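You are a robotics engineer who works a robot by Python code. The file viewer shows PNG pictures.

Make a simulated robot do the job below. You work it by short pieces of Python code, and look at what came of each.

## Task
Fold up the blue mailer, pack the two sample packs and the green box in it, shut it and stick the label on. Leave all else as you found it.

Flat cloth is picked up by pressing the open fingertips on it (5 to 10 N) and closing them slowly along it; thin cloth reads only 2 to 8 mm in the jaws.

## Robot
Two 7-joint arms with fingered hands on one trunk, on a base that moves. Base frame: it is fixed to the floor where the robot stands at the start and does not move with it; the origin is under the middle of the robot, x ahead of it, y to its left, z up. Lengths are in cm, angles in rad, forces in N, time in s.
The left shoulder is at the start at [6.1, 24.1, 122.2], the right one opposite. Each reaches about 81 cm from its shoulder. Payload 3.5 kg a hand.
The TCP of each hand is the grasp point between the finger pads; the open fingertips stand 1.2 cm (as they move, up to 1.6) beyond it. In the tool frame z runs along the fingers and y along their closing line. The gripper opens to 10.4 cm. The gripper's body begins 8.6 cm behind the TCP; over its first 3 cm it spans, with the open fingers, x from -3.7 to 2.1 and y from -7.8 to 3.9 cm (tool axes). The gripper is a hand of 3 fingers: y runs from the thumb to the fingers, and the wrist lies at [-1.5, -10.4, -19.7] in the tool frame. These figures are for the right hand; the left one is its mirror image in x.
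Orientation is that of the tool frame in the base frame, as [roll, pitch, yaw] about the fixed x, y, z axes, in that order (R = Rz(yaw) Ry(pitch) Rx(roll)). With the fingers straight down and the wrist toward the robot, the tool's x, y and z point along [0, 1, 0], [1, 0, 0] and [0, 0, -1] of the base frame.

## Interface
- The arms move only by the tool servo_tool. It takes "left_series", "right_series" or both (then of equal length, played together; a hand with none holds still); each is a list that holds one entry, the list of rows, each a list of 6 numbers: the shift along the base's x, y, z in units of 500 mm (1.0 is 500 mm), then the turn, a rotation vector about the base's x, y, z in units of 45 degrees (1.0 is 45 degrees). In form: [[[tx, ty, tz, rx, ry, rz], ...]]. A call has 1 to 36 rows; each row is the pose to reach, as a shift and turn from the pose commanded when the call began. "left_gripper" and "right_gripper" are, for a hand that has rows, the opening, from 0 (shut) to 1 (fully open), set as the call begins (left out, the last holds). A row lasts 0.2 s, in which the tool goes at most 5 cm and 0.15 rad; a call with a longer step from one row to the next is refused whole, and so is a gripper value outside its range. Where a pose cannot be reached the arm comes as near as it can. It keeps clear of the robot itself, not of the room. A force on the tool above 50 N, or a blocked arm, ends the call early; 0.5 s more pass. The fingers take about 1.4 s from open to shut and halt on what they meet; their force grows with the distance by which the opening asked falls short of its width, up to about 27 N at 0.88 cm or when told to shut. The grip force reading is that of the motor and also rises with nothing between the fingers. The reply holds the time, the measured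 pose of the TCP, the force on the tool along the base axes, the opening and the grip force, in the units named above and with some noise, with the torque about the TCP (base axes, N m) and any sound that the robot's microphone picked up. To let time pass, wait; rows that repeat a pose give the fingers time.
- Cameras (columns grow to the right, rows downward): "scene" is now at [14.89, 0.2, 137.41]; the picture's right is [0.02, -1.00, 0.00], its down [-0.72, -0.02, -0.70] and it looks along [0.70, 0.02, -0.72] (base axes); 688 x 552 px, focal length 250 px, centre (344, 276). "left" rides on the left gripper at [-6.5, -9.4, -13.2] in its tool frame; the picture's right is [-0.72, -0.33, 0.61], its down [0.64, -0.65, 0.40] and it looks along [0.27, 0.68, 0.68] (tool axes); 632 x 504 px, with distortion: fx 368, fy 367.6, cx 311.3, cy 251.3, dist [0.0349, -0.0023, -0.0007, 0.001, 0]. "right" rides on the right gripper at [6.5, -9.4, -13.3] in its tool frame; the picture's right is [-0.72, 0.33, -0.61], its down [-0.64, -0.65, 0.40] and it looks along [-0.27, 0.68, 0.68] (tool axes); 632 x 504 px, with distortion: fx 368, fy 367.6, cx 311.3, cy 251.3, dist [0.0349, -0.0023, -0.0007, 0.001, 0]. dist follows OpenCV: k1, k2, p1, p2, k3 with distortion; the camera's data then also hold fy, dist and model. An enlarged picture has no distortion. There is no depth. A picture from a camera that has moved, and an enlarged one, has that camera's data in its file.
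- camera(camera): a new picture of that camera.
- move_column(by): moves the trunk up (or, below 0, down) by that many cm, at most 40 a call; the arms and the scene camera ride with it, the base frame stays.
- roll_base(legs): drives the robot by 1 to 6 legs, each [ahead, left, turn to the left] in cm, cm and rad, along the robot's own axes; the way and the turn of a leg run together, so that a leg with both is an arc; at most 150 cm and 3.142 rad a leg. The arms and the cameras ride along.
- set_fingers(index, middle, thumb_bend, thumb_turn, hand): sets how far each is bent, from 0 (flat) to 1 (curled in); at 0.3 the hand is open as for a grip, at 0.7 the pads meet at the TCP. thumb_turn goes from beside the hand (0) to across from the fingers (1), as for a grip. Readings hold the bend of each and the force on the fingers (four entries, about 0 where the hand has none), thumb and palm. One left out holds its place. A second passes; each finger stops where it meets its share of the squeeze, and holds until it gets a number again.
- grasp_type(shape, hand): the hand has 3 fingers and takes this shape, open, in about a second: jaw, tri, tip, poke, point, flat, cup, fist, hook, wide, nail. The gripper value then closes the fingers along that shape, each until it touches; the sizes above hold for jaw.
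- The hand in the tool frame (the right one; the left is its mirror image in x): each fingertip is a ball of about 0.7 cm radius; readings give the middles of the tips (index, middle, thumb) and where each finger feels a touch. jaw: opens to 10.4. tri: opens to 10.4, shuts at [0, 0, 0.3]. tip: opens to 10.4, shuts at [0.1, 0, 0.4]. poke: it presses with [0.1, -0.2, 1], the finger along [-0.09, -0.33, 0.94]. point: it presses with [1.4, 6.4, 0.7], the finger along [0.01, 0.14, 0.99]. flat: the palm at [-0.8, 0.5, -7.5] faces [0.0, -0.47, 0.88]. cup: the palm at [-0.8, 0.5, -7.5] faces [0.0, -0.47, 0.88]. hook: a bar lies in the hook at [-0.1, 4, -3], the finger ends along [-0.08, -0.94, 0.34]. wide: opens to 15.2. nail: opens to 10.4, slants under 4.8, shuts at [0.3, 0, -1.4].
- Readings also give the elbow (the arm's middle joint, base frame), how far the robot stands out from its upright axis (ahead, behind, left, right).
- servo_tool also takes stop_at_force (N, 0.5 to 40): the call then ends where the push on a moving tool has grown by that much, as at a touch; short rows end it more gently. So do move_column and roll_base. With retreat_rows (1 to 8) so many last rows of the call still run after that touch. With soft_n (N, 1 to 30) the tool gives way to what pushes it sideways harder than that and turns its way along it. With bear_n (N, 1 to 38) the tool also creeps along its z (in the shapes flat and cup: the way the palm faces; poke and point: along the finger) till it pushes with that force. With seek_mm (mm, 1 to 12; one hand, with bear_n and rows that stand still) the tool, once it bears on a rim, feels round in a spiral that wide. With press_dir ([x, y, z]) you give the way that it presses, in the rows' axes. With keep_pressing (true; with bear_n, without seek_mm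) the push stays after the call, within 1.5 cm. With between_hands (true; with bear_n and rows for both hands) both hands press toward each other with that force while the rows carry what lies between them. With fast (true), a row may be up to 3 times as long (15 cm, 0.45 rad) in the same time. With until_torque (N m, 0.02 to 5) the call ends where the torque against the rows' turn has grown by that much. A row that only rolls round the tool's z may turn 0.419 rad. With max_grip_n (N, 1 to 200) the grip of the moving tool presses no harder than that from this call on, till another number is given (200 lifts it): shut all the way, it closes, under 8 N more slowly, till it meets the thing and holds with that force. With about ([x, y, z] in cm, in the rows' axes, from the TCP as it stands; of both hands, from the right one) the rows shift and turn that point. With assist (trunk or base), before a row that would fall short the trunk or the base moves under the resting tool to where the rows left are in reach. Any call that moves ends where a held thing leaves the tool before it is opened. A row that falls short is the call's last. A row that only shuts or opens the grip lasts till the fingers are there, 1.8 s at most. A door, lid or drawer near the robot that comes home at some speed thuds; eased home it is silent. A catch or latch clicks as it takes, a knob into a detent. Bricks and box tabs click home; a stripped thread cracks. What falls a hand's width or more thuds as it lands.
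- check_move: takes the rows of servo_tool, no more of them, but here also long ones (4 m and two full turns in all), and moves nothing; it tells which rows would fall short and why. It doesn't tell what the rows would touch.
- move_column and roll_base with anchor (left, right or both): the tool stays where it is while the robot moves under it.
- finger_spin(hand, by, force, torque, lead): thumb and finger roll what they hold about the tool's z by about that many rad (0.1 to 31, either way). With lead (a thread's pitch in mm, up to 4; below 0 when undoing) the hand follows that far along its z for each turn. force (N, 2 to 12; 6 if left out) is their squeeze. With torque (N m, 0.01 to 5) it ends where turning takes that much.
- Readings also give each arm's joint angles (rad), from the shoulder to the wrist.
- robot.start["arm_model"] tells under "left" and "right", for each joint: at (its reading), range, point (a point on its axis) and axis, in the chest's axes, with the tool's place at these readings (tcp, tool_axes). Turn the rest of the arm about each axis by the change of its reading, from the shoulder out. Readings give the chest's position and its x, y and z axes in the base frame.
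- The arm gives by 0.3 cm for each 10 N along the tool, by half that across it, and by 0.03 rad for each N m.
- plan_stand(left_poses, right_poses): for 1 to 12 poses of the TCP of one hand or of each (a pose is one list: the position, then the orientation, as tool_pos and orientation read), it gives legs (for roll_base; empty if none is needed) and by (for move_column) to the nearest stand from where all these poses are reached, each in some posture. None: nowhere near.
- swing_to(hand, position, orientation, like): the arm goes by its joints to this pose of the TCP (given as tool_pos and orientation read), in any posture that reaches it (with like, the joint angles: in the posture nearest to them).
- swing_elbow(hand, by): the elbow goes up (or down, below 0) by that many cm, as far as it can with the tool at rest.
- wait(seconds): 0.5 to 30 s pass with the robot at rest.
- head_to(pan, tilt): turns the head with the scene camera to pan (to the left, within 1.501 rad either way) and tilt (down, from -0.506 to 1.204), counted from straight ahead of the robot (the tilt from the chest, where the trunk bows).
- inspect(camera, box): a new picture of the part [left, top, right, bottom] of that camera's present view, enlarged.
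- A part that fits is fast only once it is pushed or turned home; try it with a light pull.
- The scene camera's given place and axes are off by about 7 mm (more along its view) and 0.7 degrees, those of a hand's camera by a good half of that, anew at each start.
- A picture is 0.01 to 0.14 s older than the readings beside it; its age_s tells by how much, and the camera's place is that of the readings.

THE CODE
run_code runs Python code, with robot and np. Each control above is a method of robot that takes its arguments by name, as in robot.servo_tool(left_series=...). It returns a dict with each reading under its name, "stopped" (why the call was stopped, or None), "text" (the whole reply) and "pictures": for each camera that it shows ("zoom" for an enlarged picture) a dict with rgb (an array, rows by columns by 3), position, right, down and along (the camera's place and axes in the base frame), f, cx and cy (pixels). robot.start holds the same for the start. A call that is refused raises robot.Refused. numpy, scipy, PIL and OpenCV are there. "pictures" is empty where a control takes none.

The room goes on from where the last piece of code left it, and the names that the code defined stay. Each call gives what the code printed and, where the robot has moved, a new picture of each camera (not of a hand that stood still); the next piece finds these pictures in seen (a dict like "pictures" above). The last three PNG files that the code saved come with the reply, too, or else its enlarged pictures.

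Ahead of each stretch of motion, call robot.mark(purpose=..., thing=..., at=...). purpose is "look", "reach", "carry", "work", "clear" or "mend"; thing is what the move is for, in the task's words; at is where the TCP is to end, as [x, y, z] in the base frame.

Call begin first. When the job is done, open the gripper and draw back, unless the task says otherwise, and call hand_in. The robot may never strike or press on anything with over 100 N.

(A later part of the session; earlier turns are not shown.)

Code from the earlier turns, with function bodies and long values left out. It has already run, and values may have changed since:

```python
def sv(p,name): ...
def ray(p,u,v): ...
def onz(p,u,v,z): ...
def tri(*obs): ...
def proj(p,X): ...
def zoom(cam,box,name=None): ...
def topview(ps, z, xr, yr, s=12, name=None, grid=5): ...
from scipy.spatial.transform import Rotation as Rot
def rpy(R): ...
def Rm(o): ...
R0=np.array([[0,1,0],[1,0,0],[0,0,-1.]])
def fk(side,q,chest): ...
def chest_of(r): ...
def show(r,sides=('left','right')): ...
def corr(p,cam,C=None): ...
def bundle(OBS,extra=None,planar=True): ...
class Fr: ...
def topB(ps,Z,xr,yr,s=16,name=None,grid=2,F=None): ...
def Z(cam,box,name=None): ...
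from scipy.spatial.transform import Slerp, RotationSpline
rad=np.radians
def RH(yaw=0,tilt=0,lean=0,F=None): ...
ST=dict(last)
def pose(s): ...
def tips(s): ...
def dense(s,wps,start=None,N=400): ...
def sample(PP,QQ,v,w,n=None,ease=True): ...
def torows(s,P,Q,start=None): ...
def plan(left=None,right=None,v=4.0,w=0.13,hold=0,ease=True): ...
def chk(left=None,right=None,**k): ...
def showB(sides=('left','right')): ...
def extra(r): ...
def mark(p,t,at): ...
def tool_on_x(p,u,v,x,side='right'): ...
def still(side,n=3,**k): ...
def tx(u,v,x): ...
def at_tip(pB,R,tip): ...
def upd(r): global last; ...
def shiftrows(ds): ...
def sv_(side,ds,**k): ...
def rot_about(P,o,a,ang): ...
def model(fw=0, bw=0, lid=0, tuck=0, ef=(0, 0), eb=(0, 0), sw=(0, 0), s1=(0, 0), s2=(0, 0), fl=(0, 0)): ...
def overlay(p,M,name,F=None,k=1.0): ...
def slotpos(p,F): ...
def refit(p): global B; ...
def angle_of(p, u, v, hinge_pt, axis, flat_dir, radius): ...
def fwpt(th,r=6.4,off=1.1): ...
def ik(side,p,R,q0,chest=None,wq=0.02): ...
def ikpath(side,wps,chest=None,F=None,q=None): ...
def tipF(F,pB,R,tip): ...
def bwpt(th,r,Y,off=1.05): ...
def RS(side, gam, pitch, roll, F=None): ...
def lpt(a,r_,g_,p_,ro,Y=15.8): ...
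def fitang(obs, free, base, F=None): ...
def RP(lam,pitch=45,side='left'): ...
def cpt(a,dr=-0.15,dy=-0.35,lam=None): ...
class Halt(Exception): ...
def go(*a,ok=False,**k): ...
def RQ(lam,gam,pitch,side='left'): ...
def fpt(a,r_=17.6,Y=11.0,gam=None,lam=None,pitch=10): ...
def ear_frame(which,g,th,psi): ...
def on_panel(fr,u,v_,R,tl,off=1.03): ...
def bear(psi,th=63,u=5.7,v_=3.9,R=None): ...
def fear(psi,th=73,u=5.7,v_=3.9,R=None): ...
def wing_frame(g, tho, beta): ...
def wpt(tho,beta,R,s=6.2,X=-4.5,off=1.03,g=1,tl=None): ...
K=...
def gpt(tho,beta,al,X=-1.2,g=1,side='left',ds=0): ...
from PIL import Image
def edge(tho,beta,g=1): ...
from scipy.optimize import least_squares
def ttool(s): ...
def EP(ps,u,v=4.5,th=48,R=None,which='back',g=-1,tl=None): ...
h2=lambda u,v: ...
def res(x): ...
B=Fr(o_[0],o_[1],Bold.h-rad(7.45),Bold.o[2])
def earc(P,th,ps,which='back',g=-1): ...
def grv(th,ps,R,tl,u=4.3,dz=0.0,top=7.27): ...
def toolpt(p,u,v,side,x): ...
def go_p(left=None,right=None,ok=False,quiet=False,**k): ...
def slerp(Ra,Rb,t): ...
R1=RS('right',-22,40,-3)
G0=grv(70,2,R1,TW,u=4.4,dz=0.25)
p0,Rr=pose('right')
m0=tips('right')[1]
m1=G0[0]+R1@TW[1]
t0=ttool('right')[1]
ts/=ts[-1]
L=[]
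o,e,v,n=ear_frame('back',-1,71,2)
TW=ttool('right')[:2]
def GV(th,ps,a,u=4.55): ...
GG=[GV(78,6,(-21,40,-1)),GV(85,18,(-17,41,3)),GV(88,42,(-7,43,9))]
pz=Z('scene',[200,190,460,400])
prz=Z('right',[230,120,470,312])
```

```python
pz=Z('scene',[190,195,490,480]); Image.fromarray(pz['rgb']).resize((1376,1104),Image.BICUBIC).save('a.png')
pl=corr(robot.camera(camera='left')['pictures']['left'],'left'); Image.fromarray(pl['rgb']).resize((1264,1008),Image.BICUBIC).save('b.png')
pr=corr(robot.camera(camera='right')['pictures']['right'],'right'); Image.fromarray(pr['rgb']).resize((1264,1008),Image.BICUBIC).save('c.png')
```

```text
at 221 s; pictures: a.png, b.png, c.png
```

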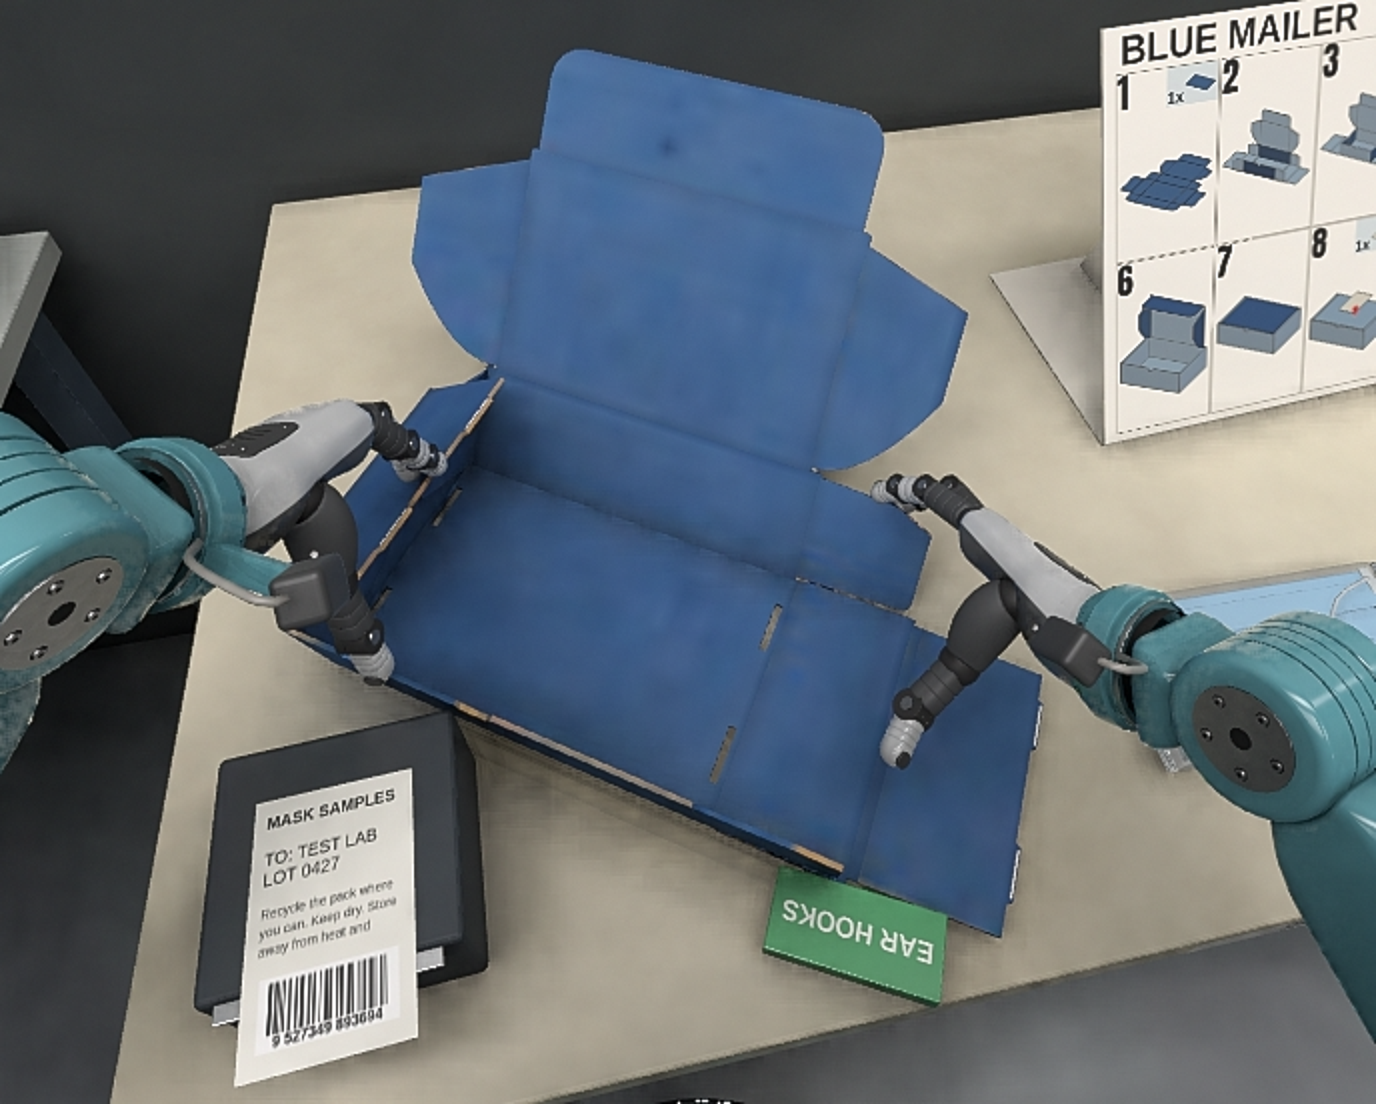

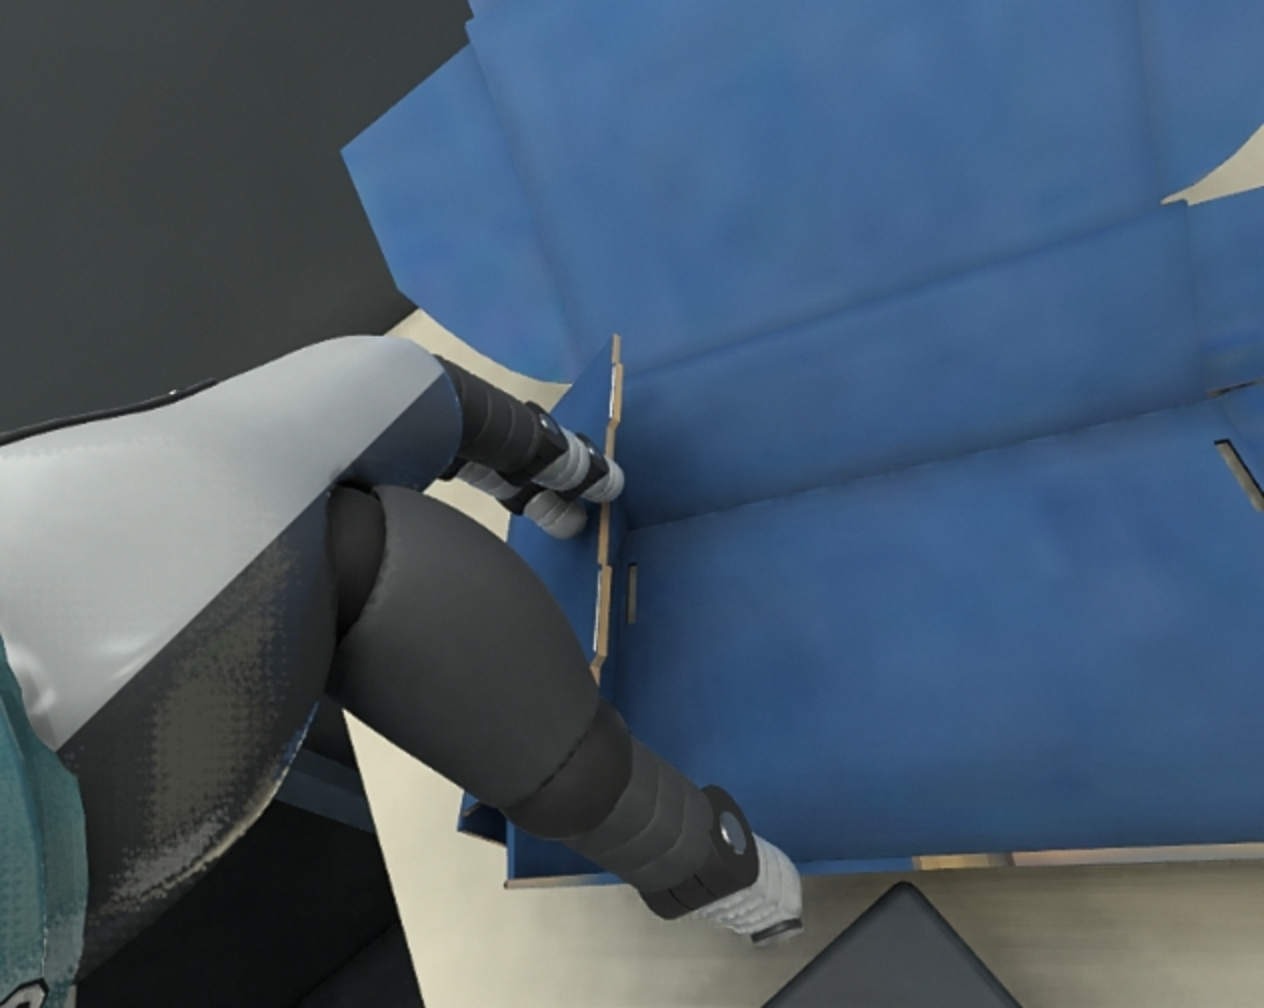

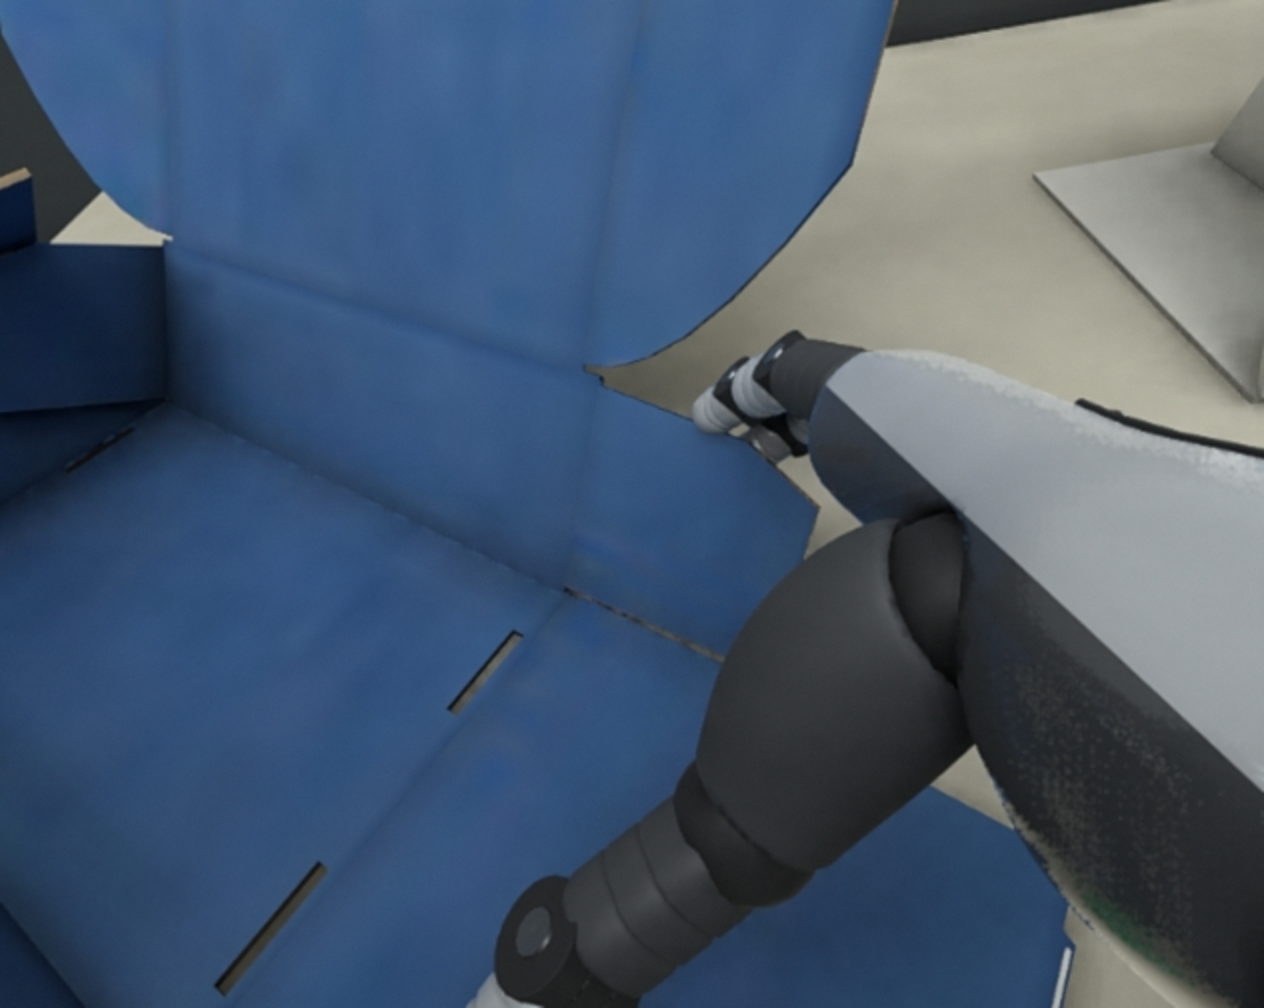

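```python
def fitpose(OB,free,x0=(0,0,0),sc=2,K0=None,verbose=True):
    K0=K0 or K; hh=lambda u,v:((u+.5)/sc-.5,(v+.5)/sc-.5)
    def mk(x):
        k={a:(list(b) if isinstance(b,(tuple,list)) else b) for a,b in K0.items()}
        for n,v in zip(free,x):
            if n in('b0','b1'): i=int(n[1]); k.setdefault('s1',[0,0]); k.setdefault('s2',[0,0]); k['s1'][i]=k['s2'][i]=v/2
            elif n[-1] in '01' and n[:-1] in('ef','eb','sw','s1','s2','fl'): k.setdefault(n[:-1],[0,0]); k[n[:-1]][int(n[-1])]=v
            else: k[n]=v
        return k
    def g0(n):
        if n in('b0','b1'): return K0['s1'][int(n[1])]+K0['s2'][int(n[1])]
        if n[-1] in '01' and n[:-1] in('ef','eb','sw','s1','s2','fl'): return K0.get(n[:-1],[0,0])[int(n[-1])]
        return K0.get(n,0)
    def fr(x): o=B.w([x[0],x[1],0]); return Fr(o[0],o[1],B.h+rad(x[2]),B.o[2])
    def res(x):
        M=model(**mk(x[3:])); F=fr(x)
        return np.concatenate([proj(p,F.w(np.array(i,float) if n=='pt' else M[n][i]))[0]-hh(u,v) for p,n,i,u,v in OB])
    s=least_squares(res,np.r_[x0,[g0(n)+.1 for n in free]],loss='soft_l1',f_scale=1.5)
    if verbose: print('shift',s.x[:3].round(2),dict(zip(free,s.x[3:].round(1).tolist())),'res',np.linalg.norm(s.fun.reshape(-1,2),axis=1).round(1).tolist())
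    return fr(s.x),mk(s.x[3:])
OB=[(pz,'pt',(4.3,-12.08,0),772,627),(pz,'pt',(-4.3,-12.08,0),722,754),(pz,'in0',2,1041,675),(pz,'in0',1,1001,937),(pz,'pt',(8.1,12.4,0),473,468),(pz,'pt',(8.1,-12.4,0),797,578),
(pz,'lid',2,533,150),(pz,'lid',1,871,235),(pz,'lid',0,813,470),(pz,'front',5,290,630),(pz,'in1',2,502,380),(pz,'in1',1,360,575),
(pl,'pt',(8.1,12.4,0),626,530),(pl,'pt',(8.1,-12.4,0),1208,393),(pl,'lid',2,466,25),(pl,'lid',0,1162,202),(pl,'front',5,508,883),(pl,'in1',2,616,336),(pl,'out1',1,460,829),
(pr,'pt',(4.3,-12.08,0),485,671),(pr,'pt',(-4.3,-12.08,0),271,928),(pr,'pt',(8.1,-12.4,0),565,590),(pr,'pt',(8.1,12.4,0),165,401),(pr,'lid',0,585,368),(pr,'in1',2,27,172)]
K.update(bw=52,eb=[0,85])
Bprev=B; B,K=fitpose(OB,['fw','bw','lid','sw1','b1'],x0=(-4,0,-17)); print(B.o,np.degrees(B.h))
D=tri((pz,*h2(451,714)),(pl,*h2(903,884))); print('dispenser corner',D,B.b(D[0]))
for u,v in((763,948),(940,992),(946,916),(778,870)): print('green',onz(pz,*h2(u,v),82.0).round(1),B.b(onz(pz,*h2(u,v),82.0)))
for u,v in((600,1075),(1300,921)): print('table edge',onz(pz,*h2(u,v),80.0).round(1))
showB(); print(earc(B.b(tips('right')),K['bw'],0))
overlay(pz,model(**K),'a.png',k=2); overlay(pl,model(**K),'b.png',k=2); overlay(pr,model(**K),'c.png',k=2)
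```

```text
shift [ -2.51   2.82 -15.05] {'fw': 79.3, 'bw': 56.0, 'lid': 1.6, 'sw1': 77.7, 'b1': 72.3} res [0.5, 1.0, 2.6, 3.0, 3.0, 1.3, 3.7, 2.5, 0.6, 4.7, 0.8, 4.3, 1.7, 4.9, 5.0, 3.0, 2.9, 5.3, 5.6, 2.2, 3.7, 2.1, 5.0, 3.2, 2.3]
[69.3  3.5 80.3] -18.729951179133707
dispenser corner (array([60.63,  8.1 , 86.08]), [0.09, 0.09]) [-9.69  1.58  5.78]
green [51.6 -9.1 82. ] [-12.68 -17.64   1.7 ]
green [ 50.4 -17.8  82. ] [-11.11 -26.23   1.7 ]
green [ 53.6 -18.4  82. ] [ -7.81 -25.8    1.7 ]
green [55.2 -9.8 82. ] [ -9.1  -17.17   1.7 ]
table edge [46.3 -1.5 80. ]
table edge [ 55.1 -37.4  80. ]
left B [-5.78  5.89 13.37] tips [[-0.13, 7.51, 13.3], [-0.7, 8.94, 12.75], [-11.23, 3.56, 13.28]] F [-0.5, 0.1, 1.6] open 9.78 g 0.0 ff [0.0, 1.3, 0.0, 0.1, 0.0, 0.0] elb [36.37, 30.14, 96.08] q [0.208, 0.466, -0.309, 2.423, 0.37, -1.625, 0.744]
right B [  4.33 -17.75   5.67] tips [[12.64, -16.1, 6.2], [12.77, -17.14, 4.76], [-3.19, -20.93, 7.71]] F [3.0, -2.0, 4.1] open 15.18 g 0.0 ff [5.2, 0.2, 0.1, 0.0, 0.0, 0.0] elb [33.02, -41.12, 94.59] q [-0.044, 0.36, -0.253, 2.103, 0.616, -0.979, 0.791]
[[3.7, 7.68, 0.29], [4.74, 6.56, 1.21], [8.53, 0.08, -13.68]]
at 221 s; pictures: a.png, b.png, c.png
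```

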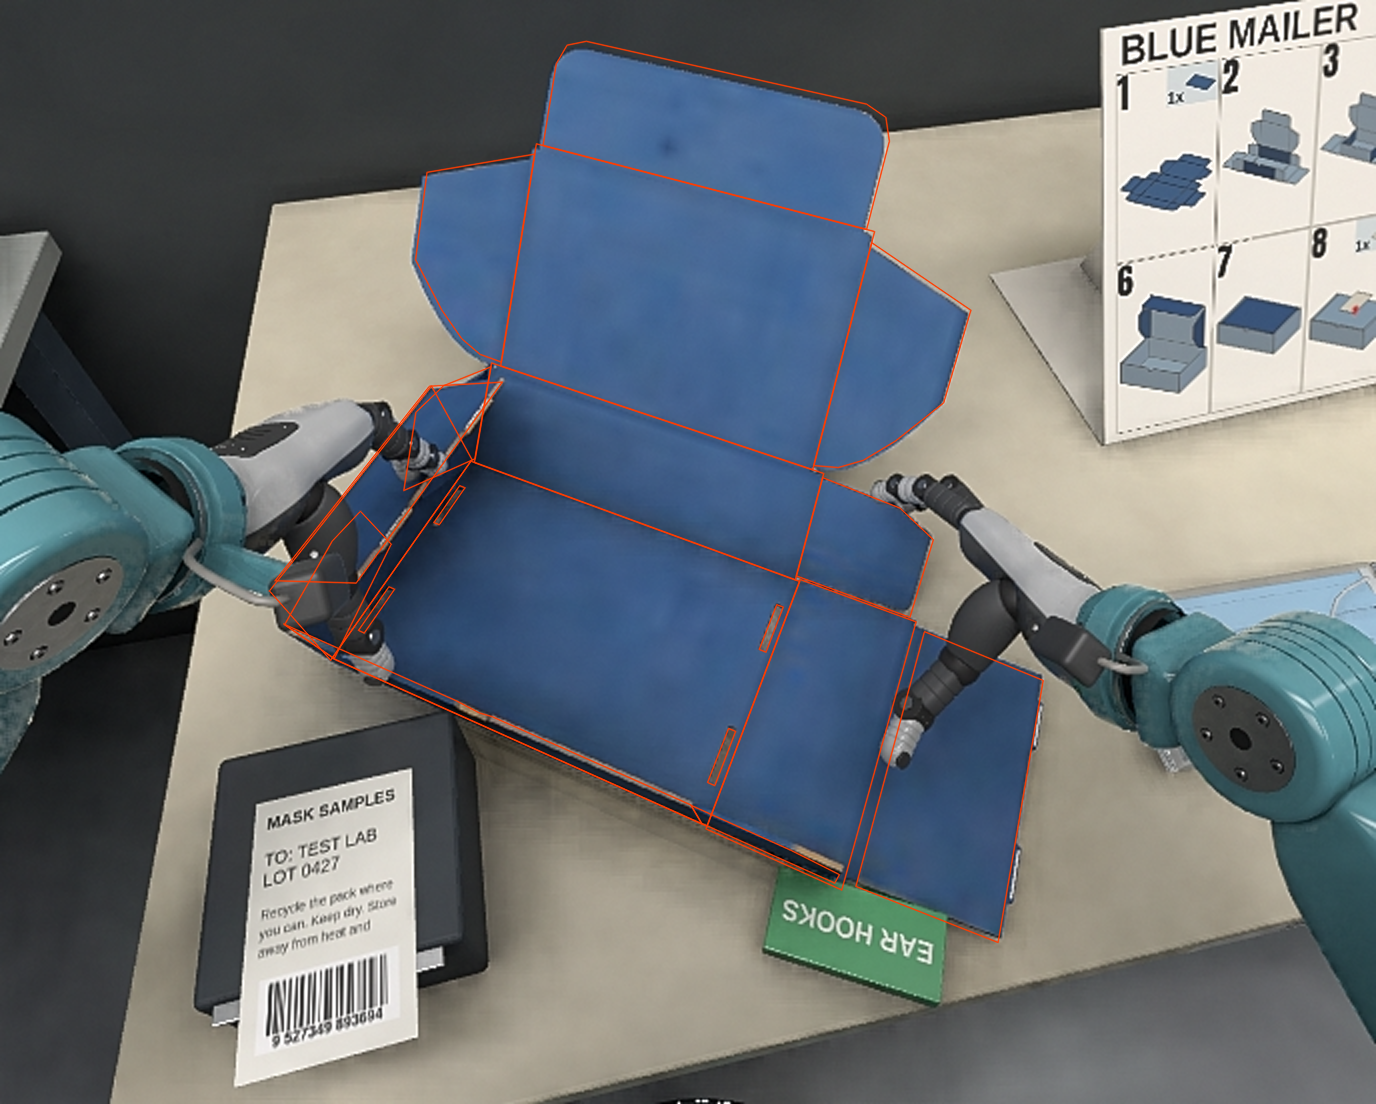

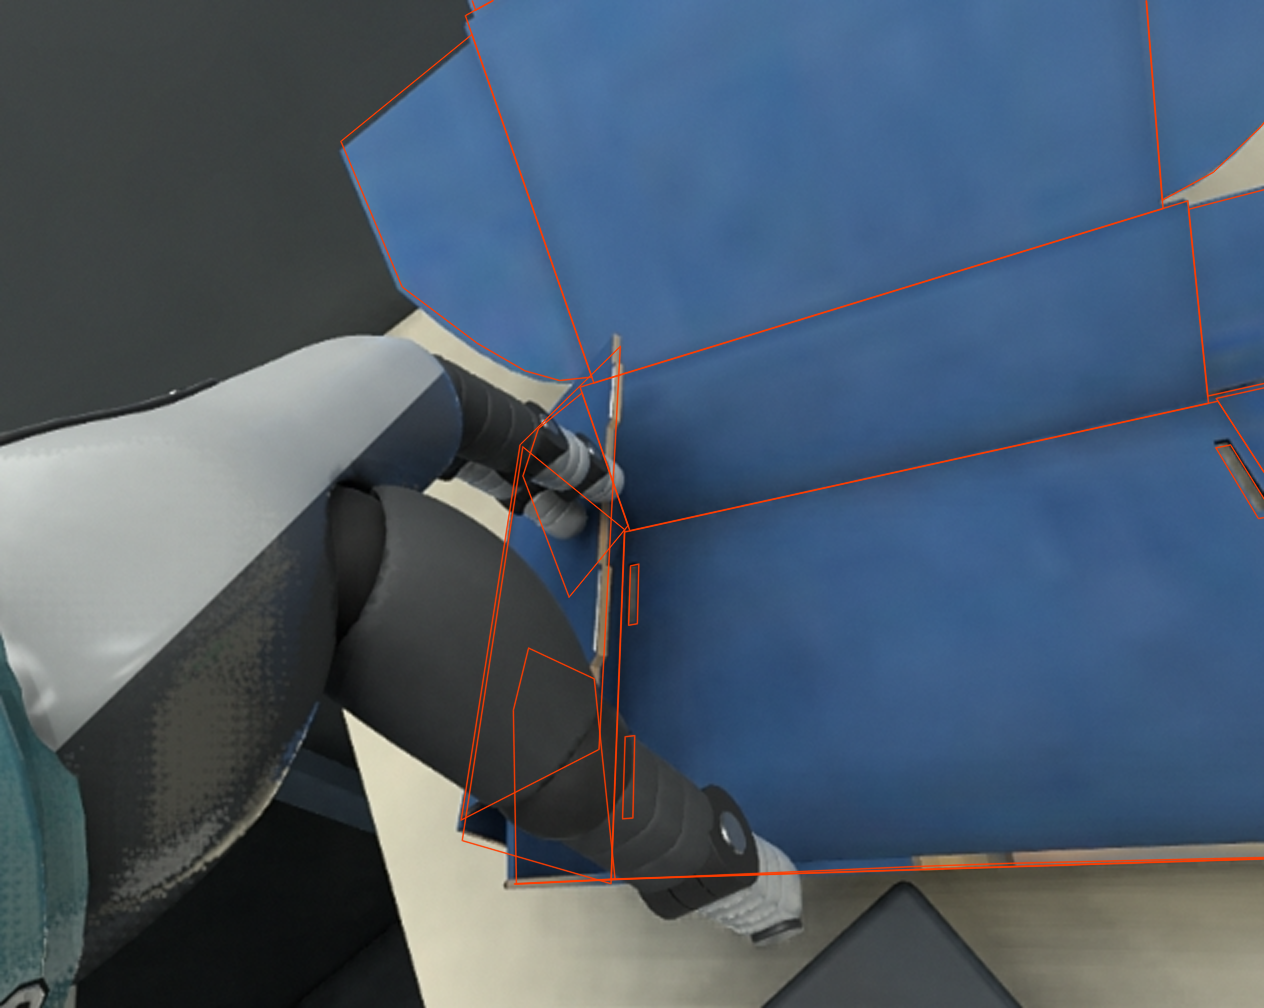

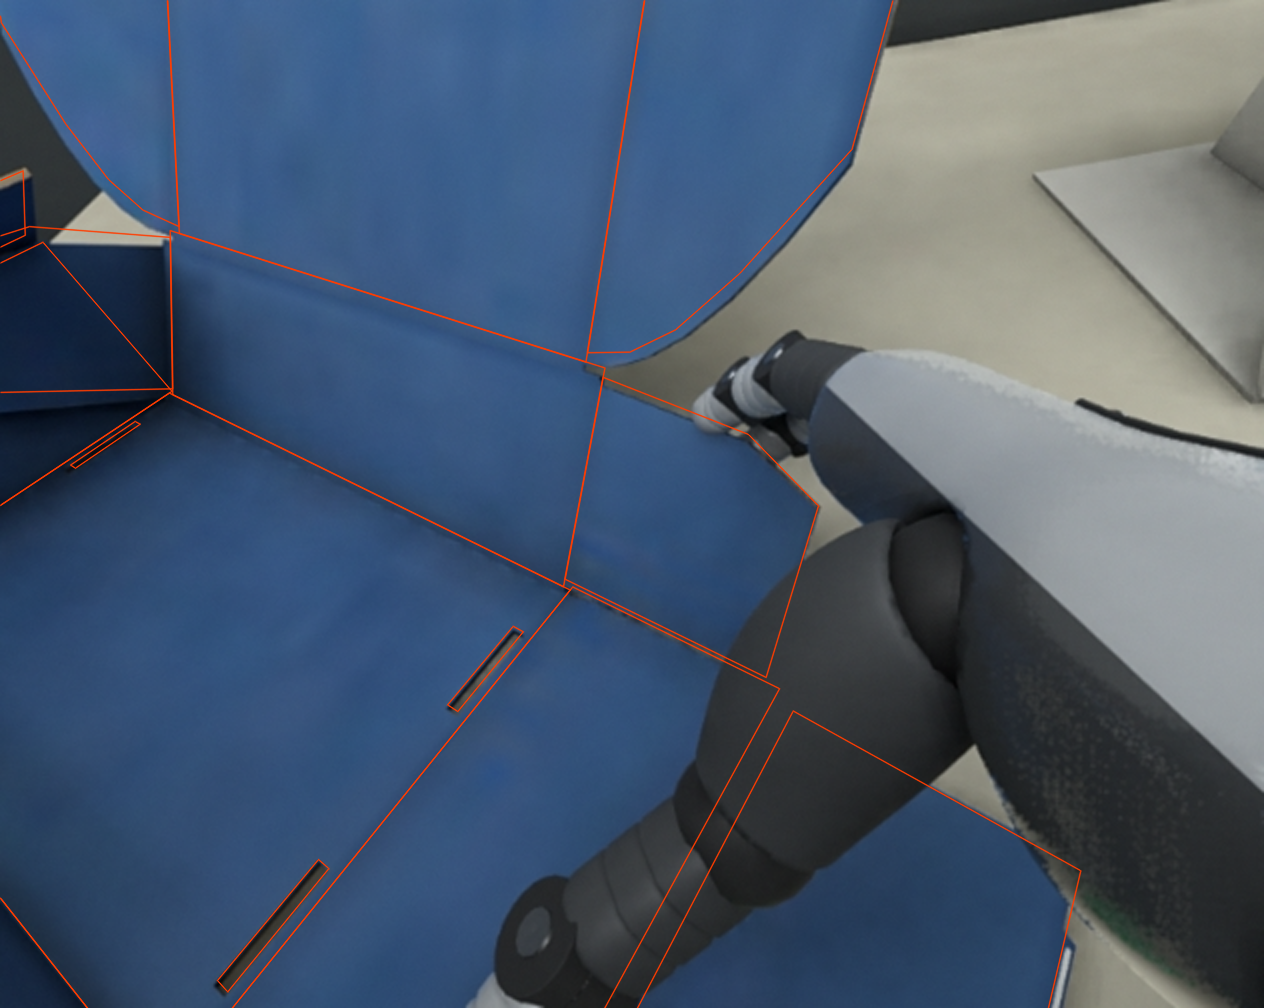

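```python
TI=np.array([0.62,8.29,-1.38]); TM=np.array([-1.1,8.2,-1.3]); TT=np.array([0.07,-8.28,-1.51])
def two(Ta,Tb,ta,tb,zz,sgn=1):
    # pose with tool point ta at Ta (box frame), tb on the line to Tb, tool z sinking by zz
    d=(Tb-Ta)/np.linalg.norm(Tb-Ta); e=(tb-ta)/np.linalg.norm(tb-ta)
    z0=np.array([0,0,1.])-e*e[2]; z0/=np.linalg.norm(z0); Et=np.stack([np.cross(e,z0),e,z0],1)
    dn=np.array([0,0,-1.])+d*d[2]; m=np.linalg.norm(dn); dn/=m; sd=np.cross(d,dn)*sgn
    c=min(zz/m,1); z=c*dn+np.sqrt(1-c*c)*sd
    R=B.R@np.stack([np.cross(d,z),d,z],1)@Et.T
    return (B.w(Ta)-R@ta,R)
def idx_on_wall(T,th,v=6.25,n=0.98,L=np.linalg.norm(TI-TT)):
    X=8.1+v*np.cos(rad(th))+n*np.sin(rad(th)); Z_=v*np.sin(rad(th))-n*np.cos(rad(th))
    return np.array([X,T[1]+np.sqrt(L*L-(X-T[0])**2-(Z_-T[2])**2),Z_])
T=np.array([-2.8,-21.8,0.7])
PV=[two(T,idx_on_wall(T,th,n=n),TT,TI,0.7) for th,n in((56,1.2),(63,1),(70,1),(77,1),(84,1),(90,1))]
for w_ in PV: print(np.round([B.b(w_[0]+w_[1]@x) for x in(TI,TM,TT,np.array([1,2.9,-7.4]),np.array([-1.5,-10.4,-19.7]))],1).tolist(),(B.R.T@w_[1])[:,2].round(2))
print((B.R.T@pose('right')[1]).round(2))
ikpath('right',PV)
# left hand: roll, yaw and pinch
print('left now',(B.R.T@pose('left')[1]).round(2))
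def RL(yaw,tilt,lean=0): return B.R@Rot.from_euler('z',rad(yaw)).as_matrix()@Rot.from_euler('y',-rad(tilt)).as_matrix()@Rot.from_euler('x',rad(lean)).as_matrix()@R0
for yw in(-60,-75,-90):
    print('yaw',yw); ikpath('left',[(B.w([-5,8,11]),RL(10,0,-10)),(B.w([-4,10,10]),RL(-25,15)),(B.w([-2,12,10]),RL(yw,25)),(B.w([0,12.6,3.5]),RL(yw,0))])
```

```text
[[12.6, -17.0, 4.5], [13.1, -18.0, 3.3], [-2.8, -21.8, 0.7], [7.7, -22.4, 7.8], [-3.5, -36.4, 11.9]] [-0.04  0.71 -0.7 ]
[[11.8, -15.4, 5.1], [12.5, -16.4, 3.9], [-2.8, -21.8, 0.7], [7.4, -21.4, 8.2], [-2.3, -36.4, 11.8]] [-0.09  0.71 -0.7 ]
[[11.2, -14.3, 5.5], [11.9, -15.3, 4.3], [-2.8, -21.8, 0.7], [7.1, -20.6, 8.5], [-1.5, -36.4, 11.8]] [-0.13  0.7  -0.7 ]
[[10.5, -13.3, 5.9], [11.3, -14.2, 4.7], [-2.8, -21.8, 0.7], [6.8, -20.0, 8.7], [-0.7, -36.3, 11.7]] [-0.16  0.7  -0.7 ]
[[9.7, -12.4, 6.1], [10.7, -13.2, 4.9], [-2.8, -21.8, 0.7], [6.5, -19.3, 8.9], [0.2, -36.2, 11.7]] [-0.2   0.69 -0.7 ]
[[9.1, -11.7, 6.2], [10.1, -12.4, 5.1], [-2.8, -21.8, 0.7], [6.3, -18.8, 9.0], [1.0, -36.0, 11.7]] [-0.24  0.68 -0.7 ]
[[-0.1   0.96 -0.27]
 [ 0.68  0.27  0.68]
 [ 0.72 -0.12 -0.68]]
tcp [  4.9 -18.6   1.4] err 0.0 0 q [-0.17  0.41 -0.33  1.96  0.54 -0.44  0.57] elb [-23. -56.  15.] wr [ -3. -36.  12.] d 37
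tcp [  4.5 -17.8   1.7] err 0.0 0 q [-0.09  0.52 -0.44  1.93  0.65 -0.38  0.52] elb [-20. -58.  16.] wr [ -2. -36.  12.] d 38
tcp [  4.2 -17.2   1.9] err 0.0 0 q [-0.02  0.6  -0.53  1.91  0.73 -0.32  0.48] elb [-17. -59.  17.] wr [ -2. -36.  12.] d 38
tcp [  3.8 -16.7   2. ] err 0.0 0 q [ 0.07  0.67 -0.64  1.89  0.83 -0.26  0.43] elb [-15. -60.  18.] wr [ -1. -36.  12.] d 39
tcp [  3.4 -16.3   2.2] err 0.0 0 q [ 0.18  0.75 -0.79  1.86  0.93 -0.19  0.39] elb [-12. -60.  20.] wr [  0. -36.  12.] d 39
tcp [  3.  -15.9   2.2] err 0.0 0 q [ 0.32  0.81 -0.96  1.84  1.04 -0.12  0.35] elb [ -9. -60.  21.] wr [  1. -36.  12.] d 40
left now [[-0.37  0.92  0.1 ]
 [ 0.89  0.38 -0.24]
 [-0.26 -0.   -0.97]]
yaw -60
tcp [-5.  8. 11.] err 0.0 0 q [ 0.23  0.56 -0.31  2.3   0.52 -1.48  0.51] elb [-40.  17.  17.] wr [-16.  11.  30.] d 29
tcp [-4. 10. 10.] err 0.0 0 q [ 0.12  0.73 -0.21  2.14  1.01 -1.   -0.32] elb [-44.  20.  20.] wr [-17.  18.  26.] d 33
tcp [-2. 12. 10.] err 0.0 0 q [ 0.43  0.56 -0.14  1.56  1.63 -1.46 -1.24] elb [-36.  19.  19.] wr [-10.  28.  23.] d 45
tcp [ 0.  12.6  3.5] err 0.0 0 q [ 0.58  0.51 -0.4   1.49  1.2  -1.46 -1.09] elb [-32.  19.  20.] wr [-4. 22. 23.] d 47
yaw -75
tcp [-5.  8. 11.] err 0.0 0 q [ 0.23  0.56 -0.31  2.3   0.52 -1.48  0.51] elb [-40.  17.  17.] wr [-16.  11.  30.] d 29
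tcp [-4. 10. 10.] err 0.0 0 q [ 0.12  0.73 -0.21  2.14  1.01 -1.   -0.32] elb [-44.  20.  20.] wr [-17.  18.  26.] d 33
tcp [-2. 12. 10.] err 0.0 0 q [ 0.6   0.5  -0.2   1.32  1.64 -1.71 -1.43] elb [-31.  19.  21.] wr [-5. 30. 23.] d 49
tcp [ 0.  12.6  3.5] err 0.0 0 q [ 0.68  0.46 -0.43  1.35  1.25 -1.6  -1.35] elb [-29.  19.  21.] wr [-1. 23. 23.] d 49
yaw -90
tcp [-5.  8. 11.] err 0.0 0 q [ 0.23  0.56 -0.31  2.3   0.52 -1.48  0.51] elb [-40.  17.  17.] wr [-16.  11.  30.] d 29
tcp [-4. 10. 10.] err 0.0 0 q [ 0.12  0.73 -0.21  2.14  1.01 -1.   -0.32] elb [-44.  20.  20.] wr [-17.  18.  26.] d 33
tcp [-2. 12. 10.] err 0.0 0 q [ 0.78  0.42 -0.27  1.07  1.59 -1.94 -1.64] elb [-26.  19.  23.] wr [-0. 30. 23.] d 53
tcp [ 0.  12.6  3.5] err 0.0 0 q [ 0.77  0.4  -0.47  1.2   1.24 -1.75 -1.6 ] elb [-26.  18.  22.] wr [ 2. 23. 23.] d 51
at 221 s; pictures: none, as the robot has not moved
```

```python
def earp(u,v_,n_,th,ps=0,which='back',g=-1):
    o,e,v,n=ear_frame(which,g,th,ps); return o+u*e+v_*v+n_*n
P0=two(T+[0,0,.35],idx_on_wall(T,56,n=1.3)+[0,0,.2],TT,TI,0.7); Rr=pose('right')[1]
Ra=slerp(Rr,P0[1],0.12); Rb=slerp(Rr,P0[1],0.45)
W=[at_tip(earp(3.8,7.9,0.6,56),Ra,TI),at_tip(earp(4.2,7.45,1.35,56),Rb,TI),P0]
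mark('mend','blue mailer: anchor the blank with the thumb on the right wing',P0[0])
r=go(right=W,v=1.6,w=0.09)
r=sv_('right',[[0,0,-.25],[0,0,-.5],[0,0,-.6],[0,0,-.6],[0,0,-.6]],bear_n=12,press_dir=[0,0,-1])
print(ST['right_fingertips'],ST['right_bend']); showB(['left'])
pz=Z('scene',[190,195,490,480]); overlay(pz,model(**K),'a.png',k=1.5)
```

```text
> right joints allow a turn about the tool's z of: [0.524, -5.236]
right B [  4.94 -18.71   1.63] tips [[12.67, -17.3, 4.63], [13.27, -18.18, 3.31], [-2.86, -21.87, 1.22]] F [2.1, -0.9, 2.7] open 15.18 g 0.1 ff [2.6, 0.0, 0.0, 0.1, 0.5, 0.0] elb [29.23, -41.52, 95.21] q [-0.176, 0.37, -0.298, 1.976, 0.543, -0.506, 0.546]
  > right joints allow a turn about the tool's z of: [0.524, -5.236]
right B [  5.11 -18.78   0.82] tips [[12.95, -17.45, 3.8], [13.46, -18.3, 2.4], [-2.86, -21.88, 0.55]] F [3.2, -1.4, 11.0] open 15.18 g 0.1 ff [6.6, 0.0, 0.0, 0.1, 7.5, 0.1] elb [29.27, -41.44, 95.41] q [-0.169, 0.372, -0.304, 1.948, 0.557, -0.49, 0.546]
touch [[0.57, 7.97, -1.29], None, [-0.19, -8.46, -1.27]]
[[0.58, 8.32, -1.62], [-1.1, 8.35, -1.26], [0.16, -8.41, -1.53]] [0.13, 0.16, 0.0, 1.0]
left B [-5.77  5.89 13.32] tips [[-0.13, 7.53, 13.24], [-0.72, 9.02, 12.64], [-11.22, 3.55, 13.24]] F [-0.1, 0.8, -0.3] open 9.72 g 0.1 ff [0.0, 0.7, 0.1, 0.0, 0.1, 0.0] elb [36.2, 30.07, 96.22] q [0.208, 0.466, -0.311, 2.421, 0.37, -1.625, 0.744]
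at 224 s; pictures: scene, right, a.png
```

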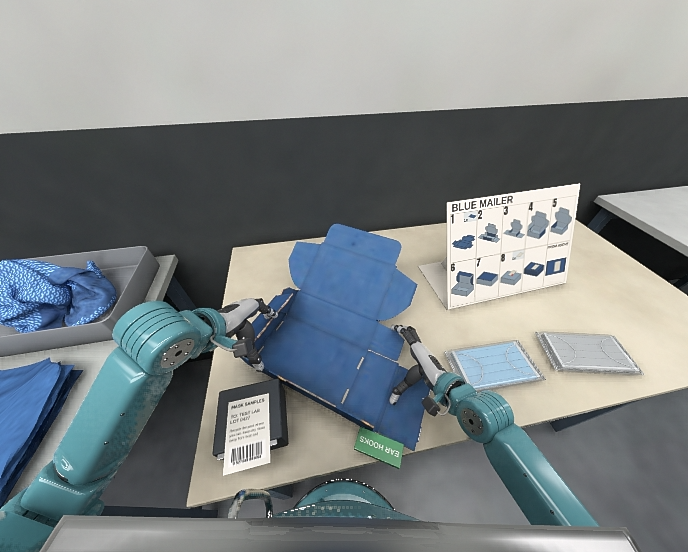

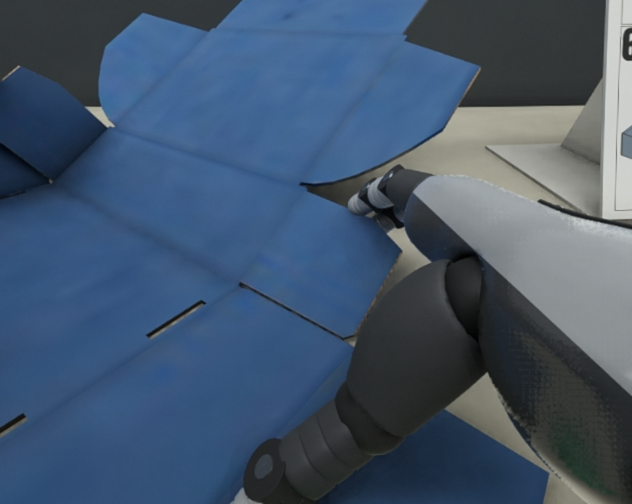

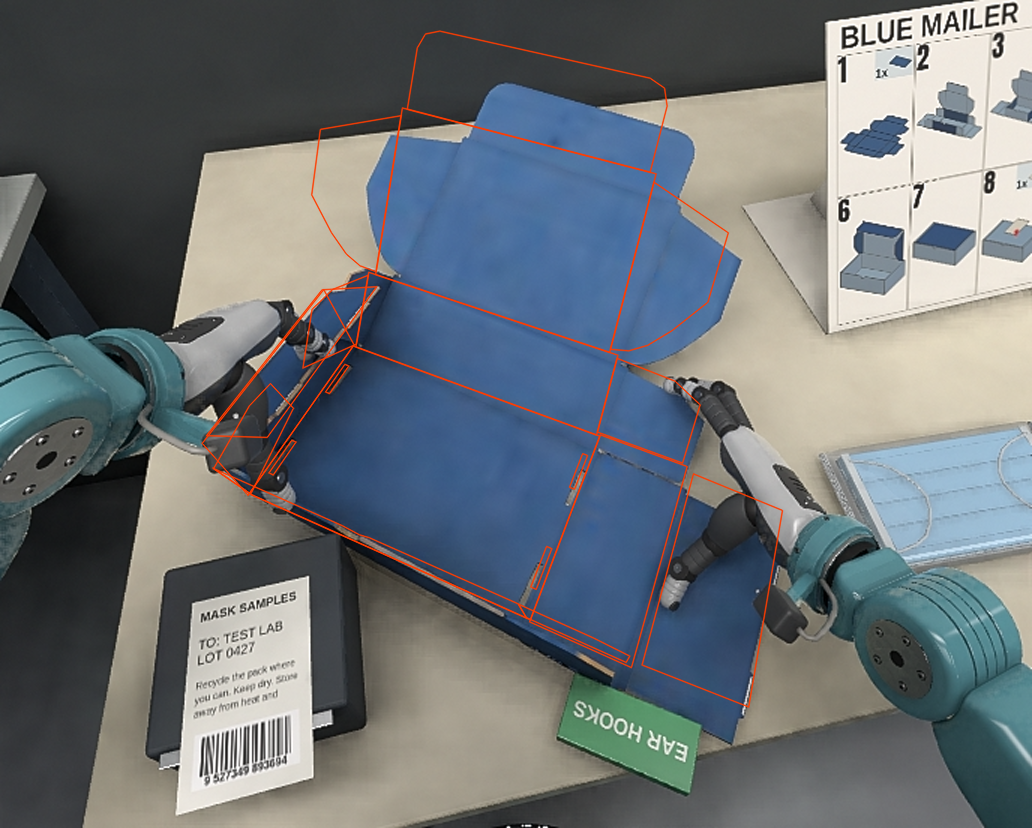

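```python
pz=Z('scene',[190,205,490,490]); Image.fromarray(pz['rgb']).resize((1376,1104),Image.BICUBIC).save('a.png')
pl=corr(robot.camera(camera='left')['pictures']['left'],'left'); Image.fromarray(pl['rgb']).resize((1264,1008),Image.BICUBIC).save('b.png')
pg=Z('scene',[330,400,440,488]); Image.fromarray(pg['rgb']).resize((1376,1104),Image.BICUBIC).save('c.png')
pr=corr(robot.camera(camera='right')['pictures']['right'],'right')
```

```text
at 225 s; pictures: a.png, b.png, c.png
```

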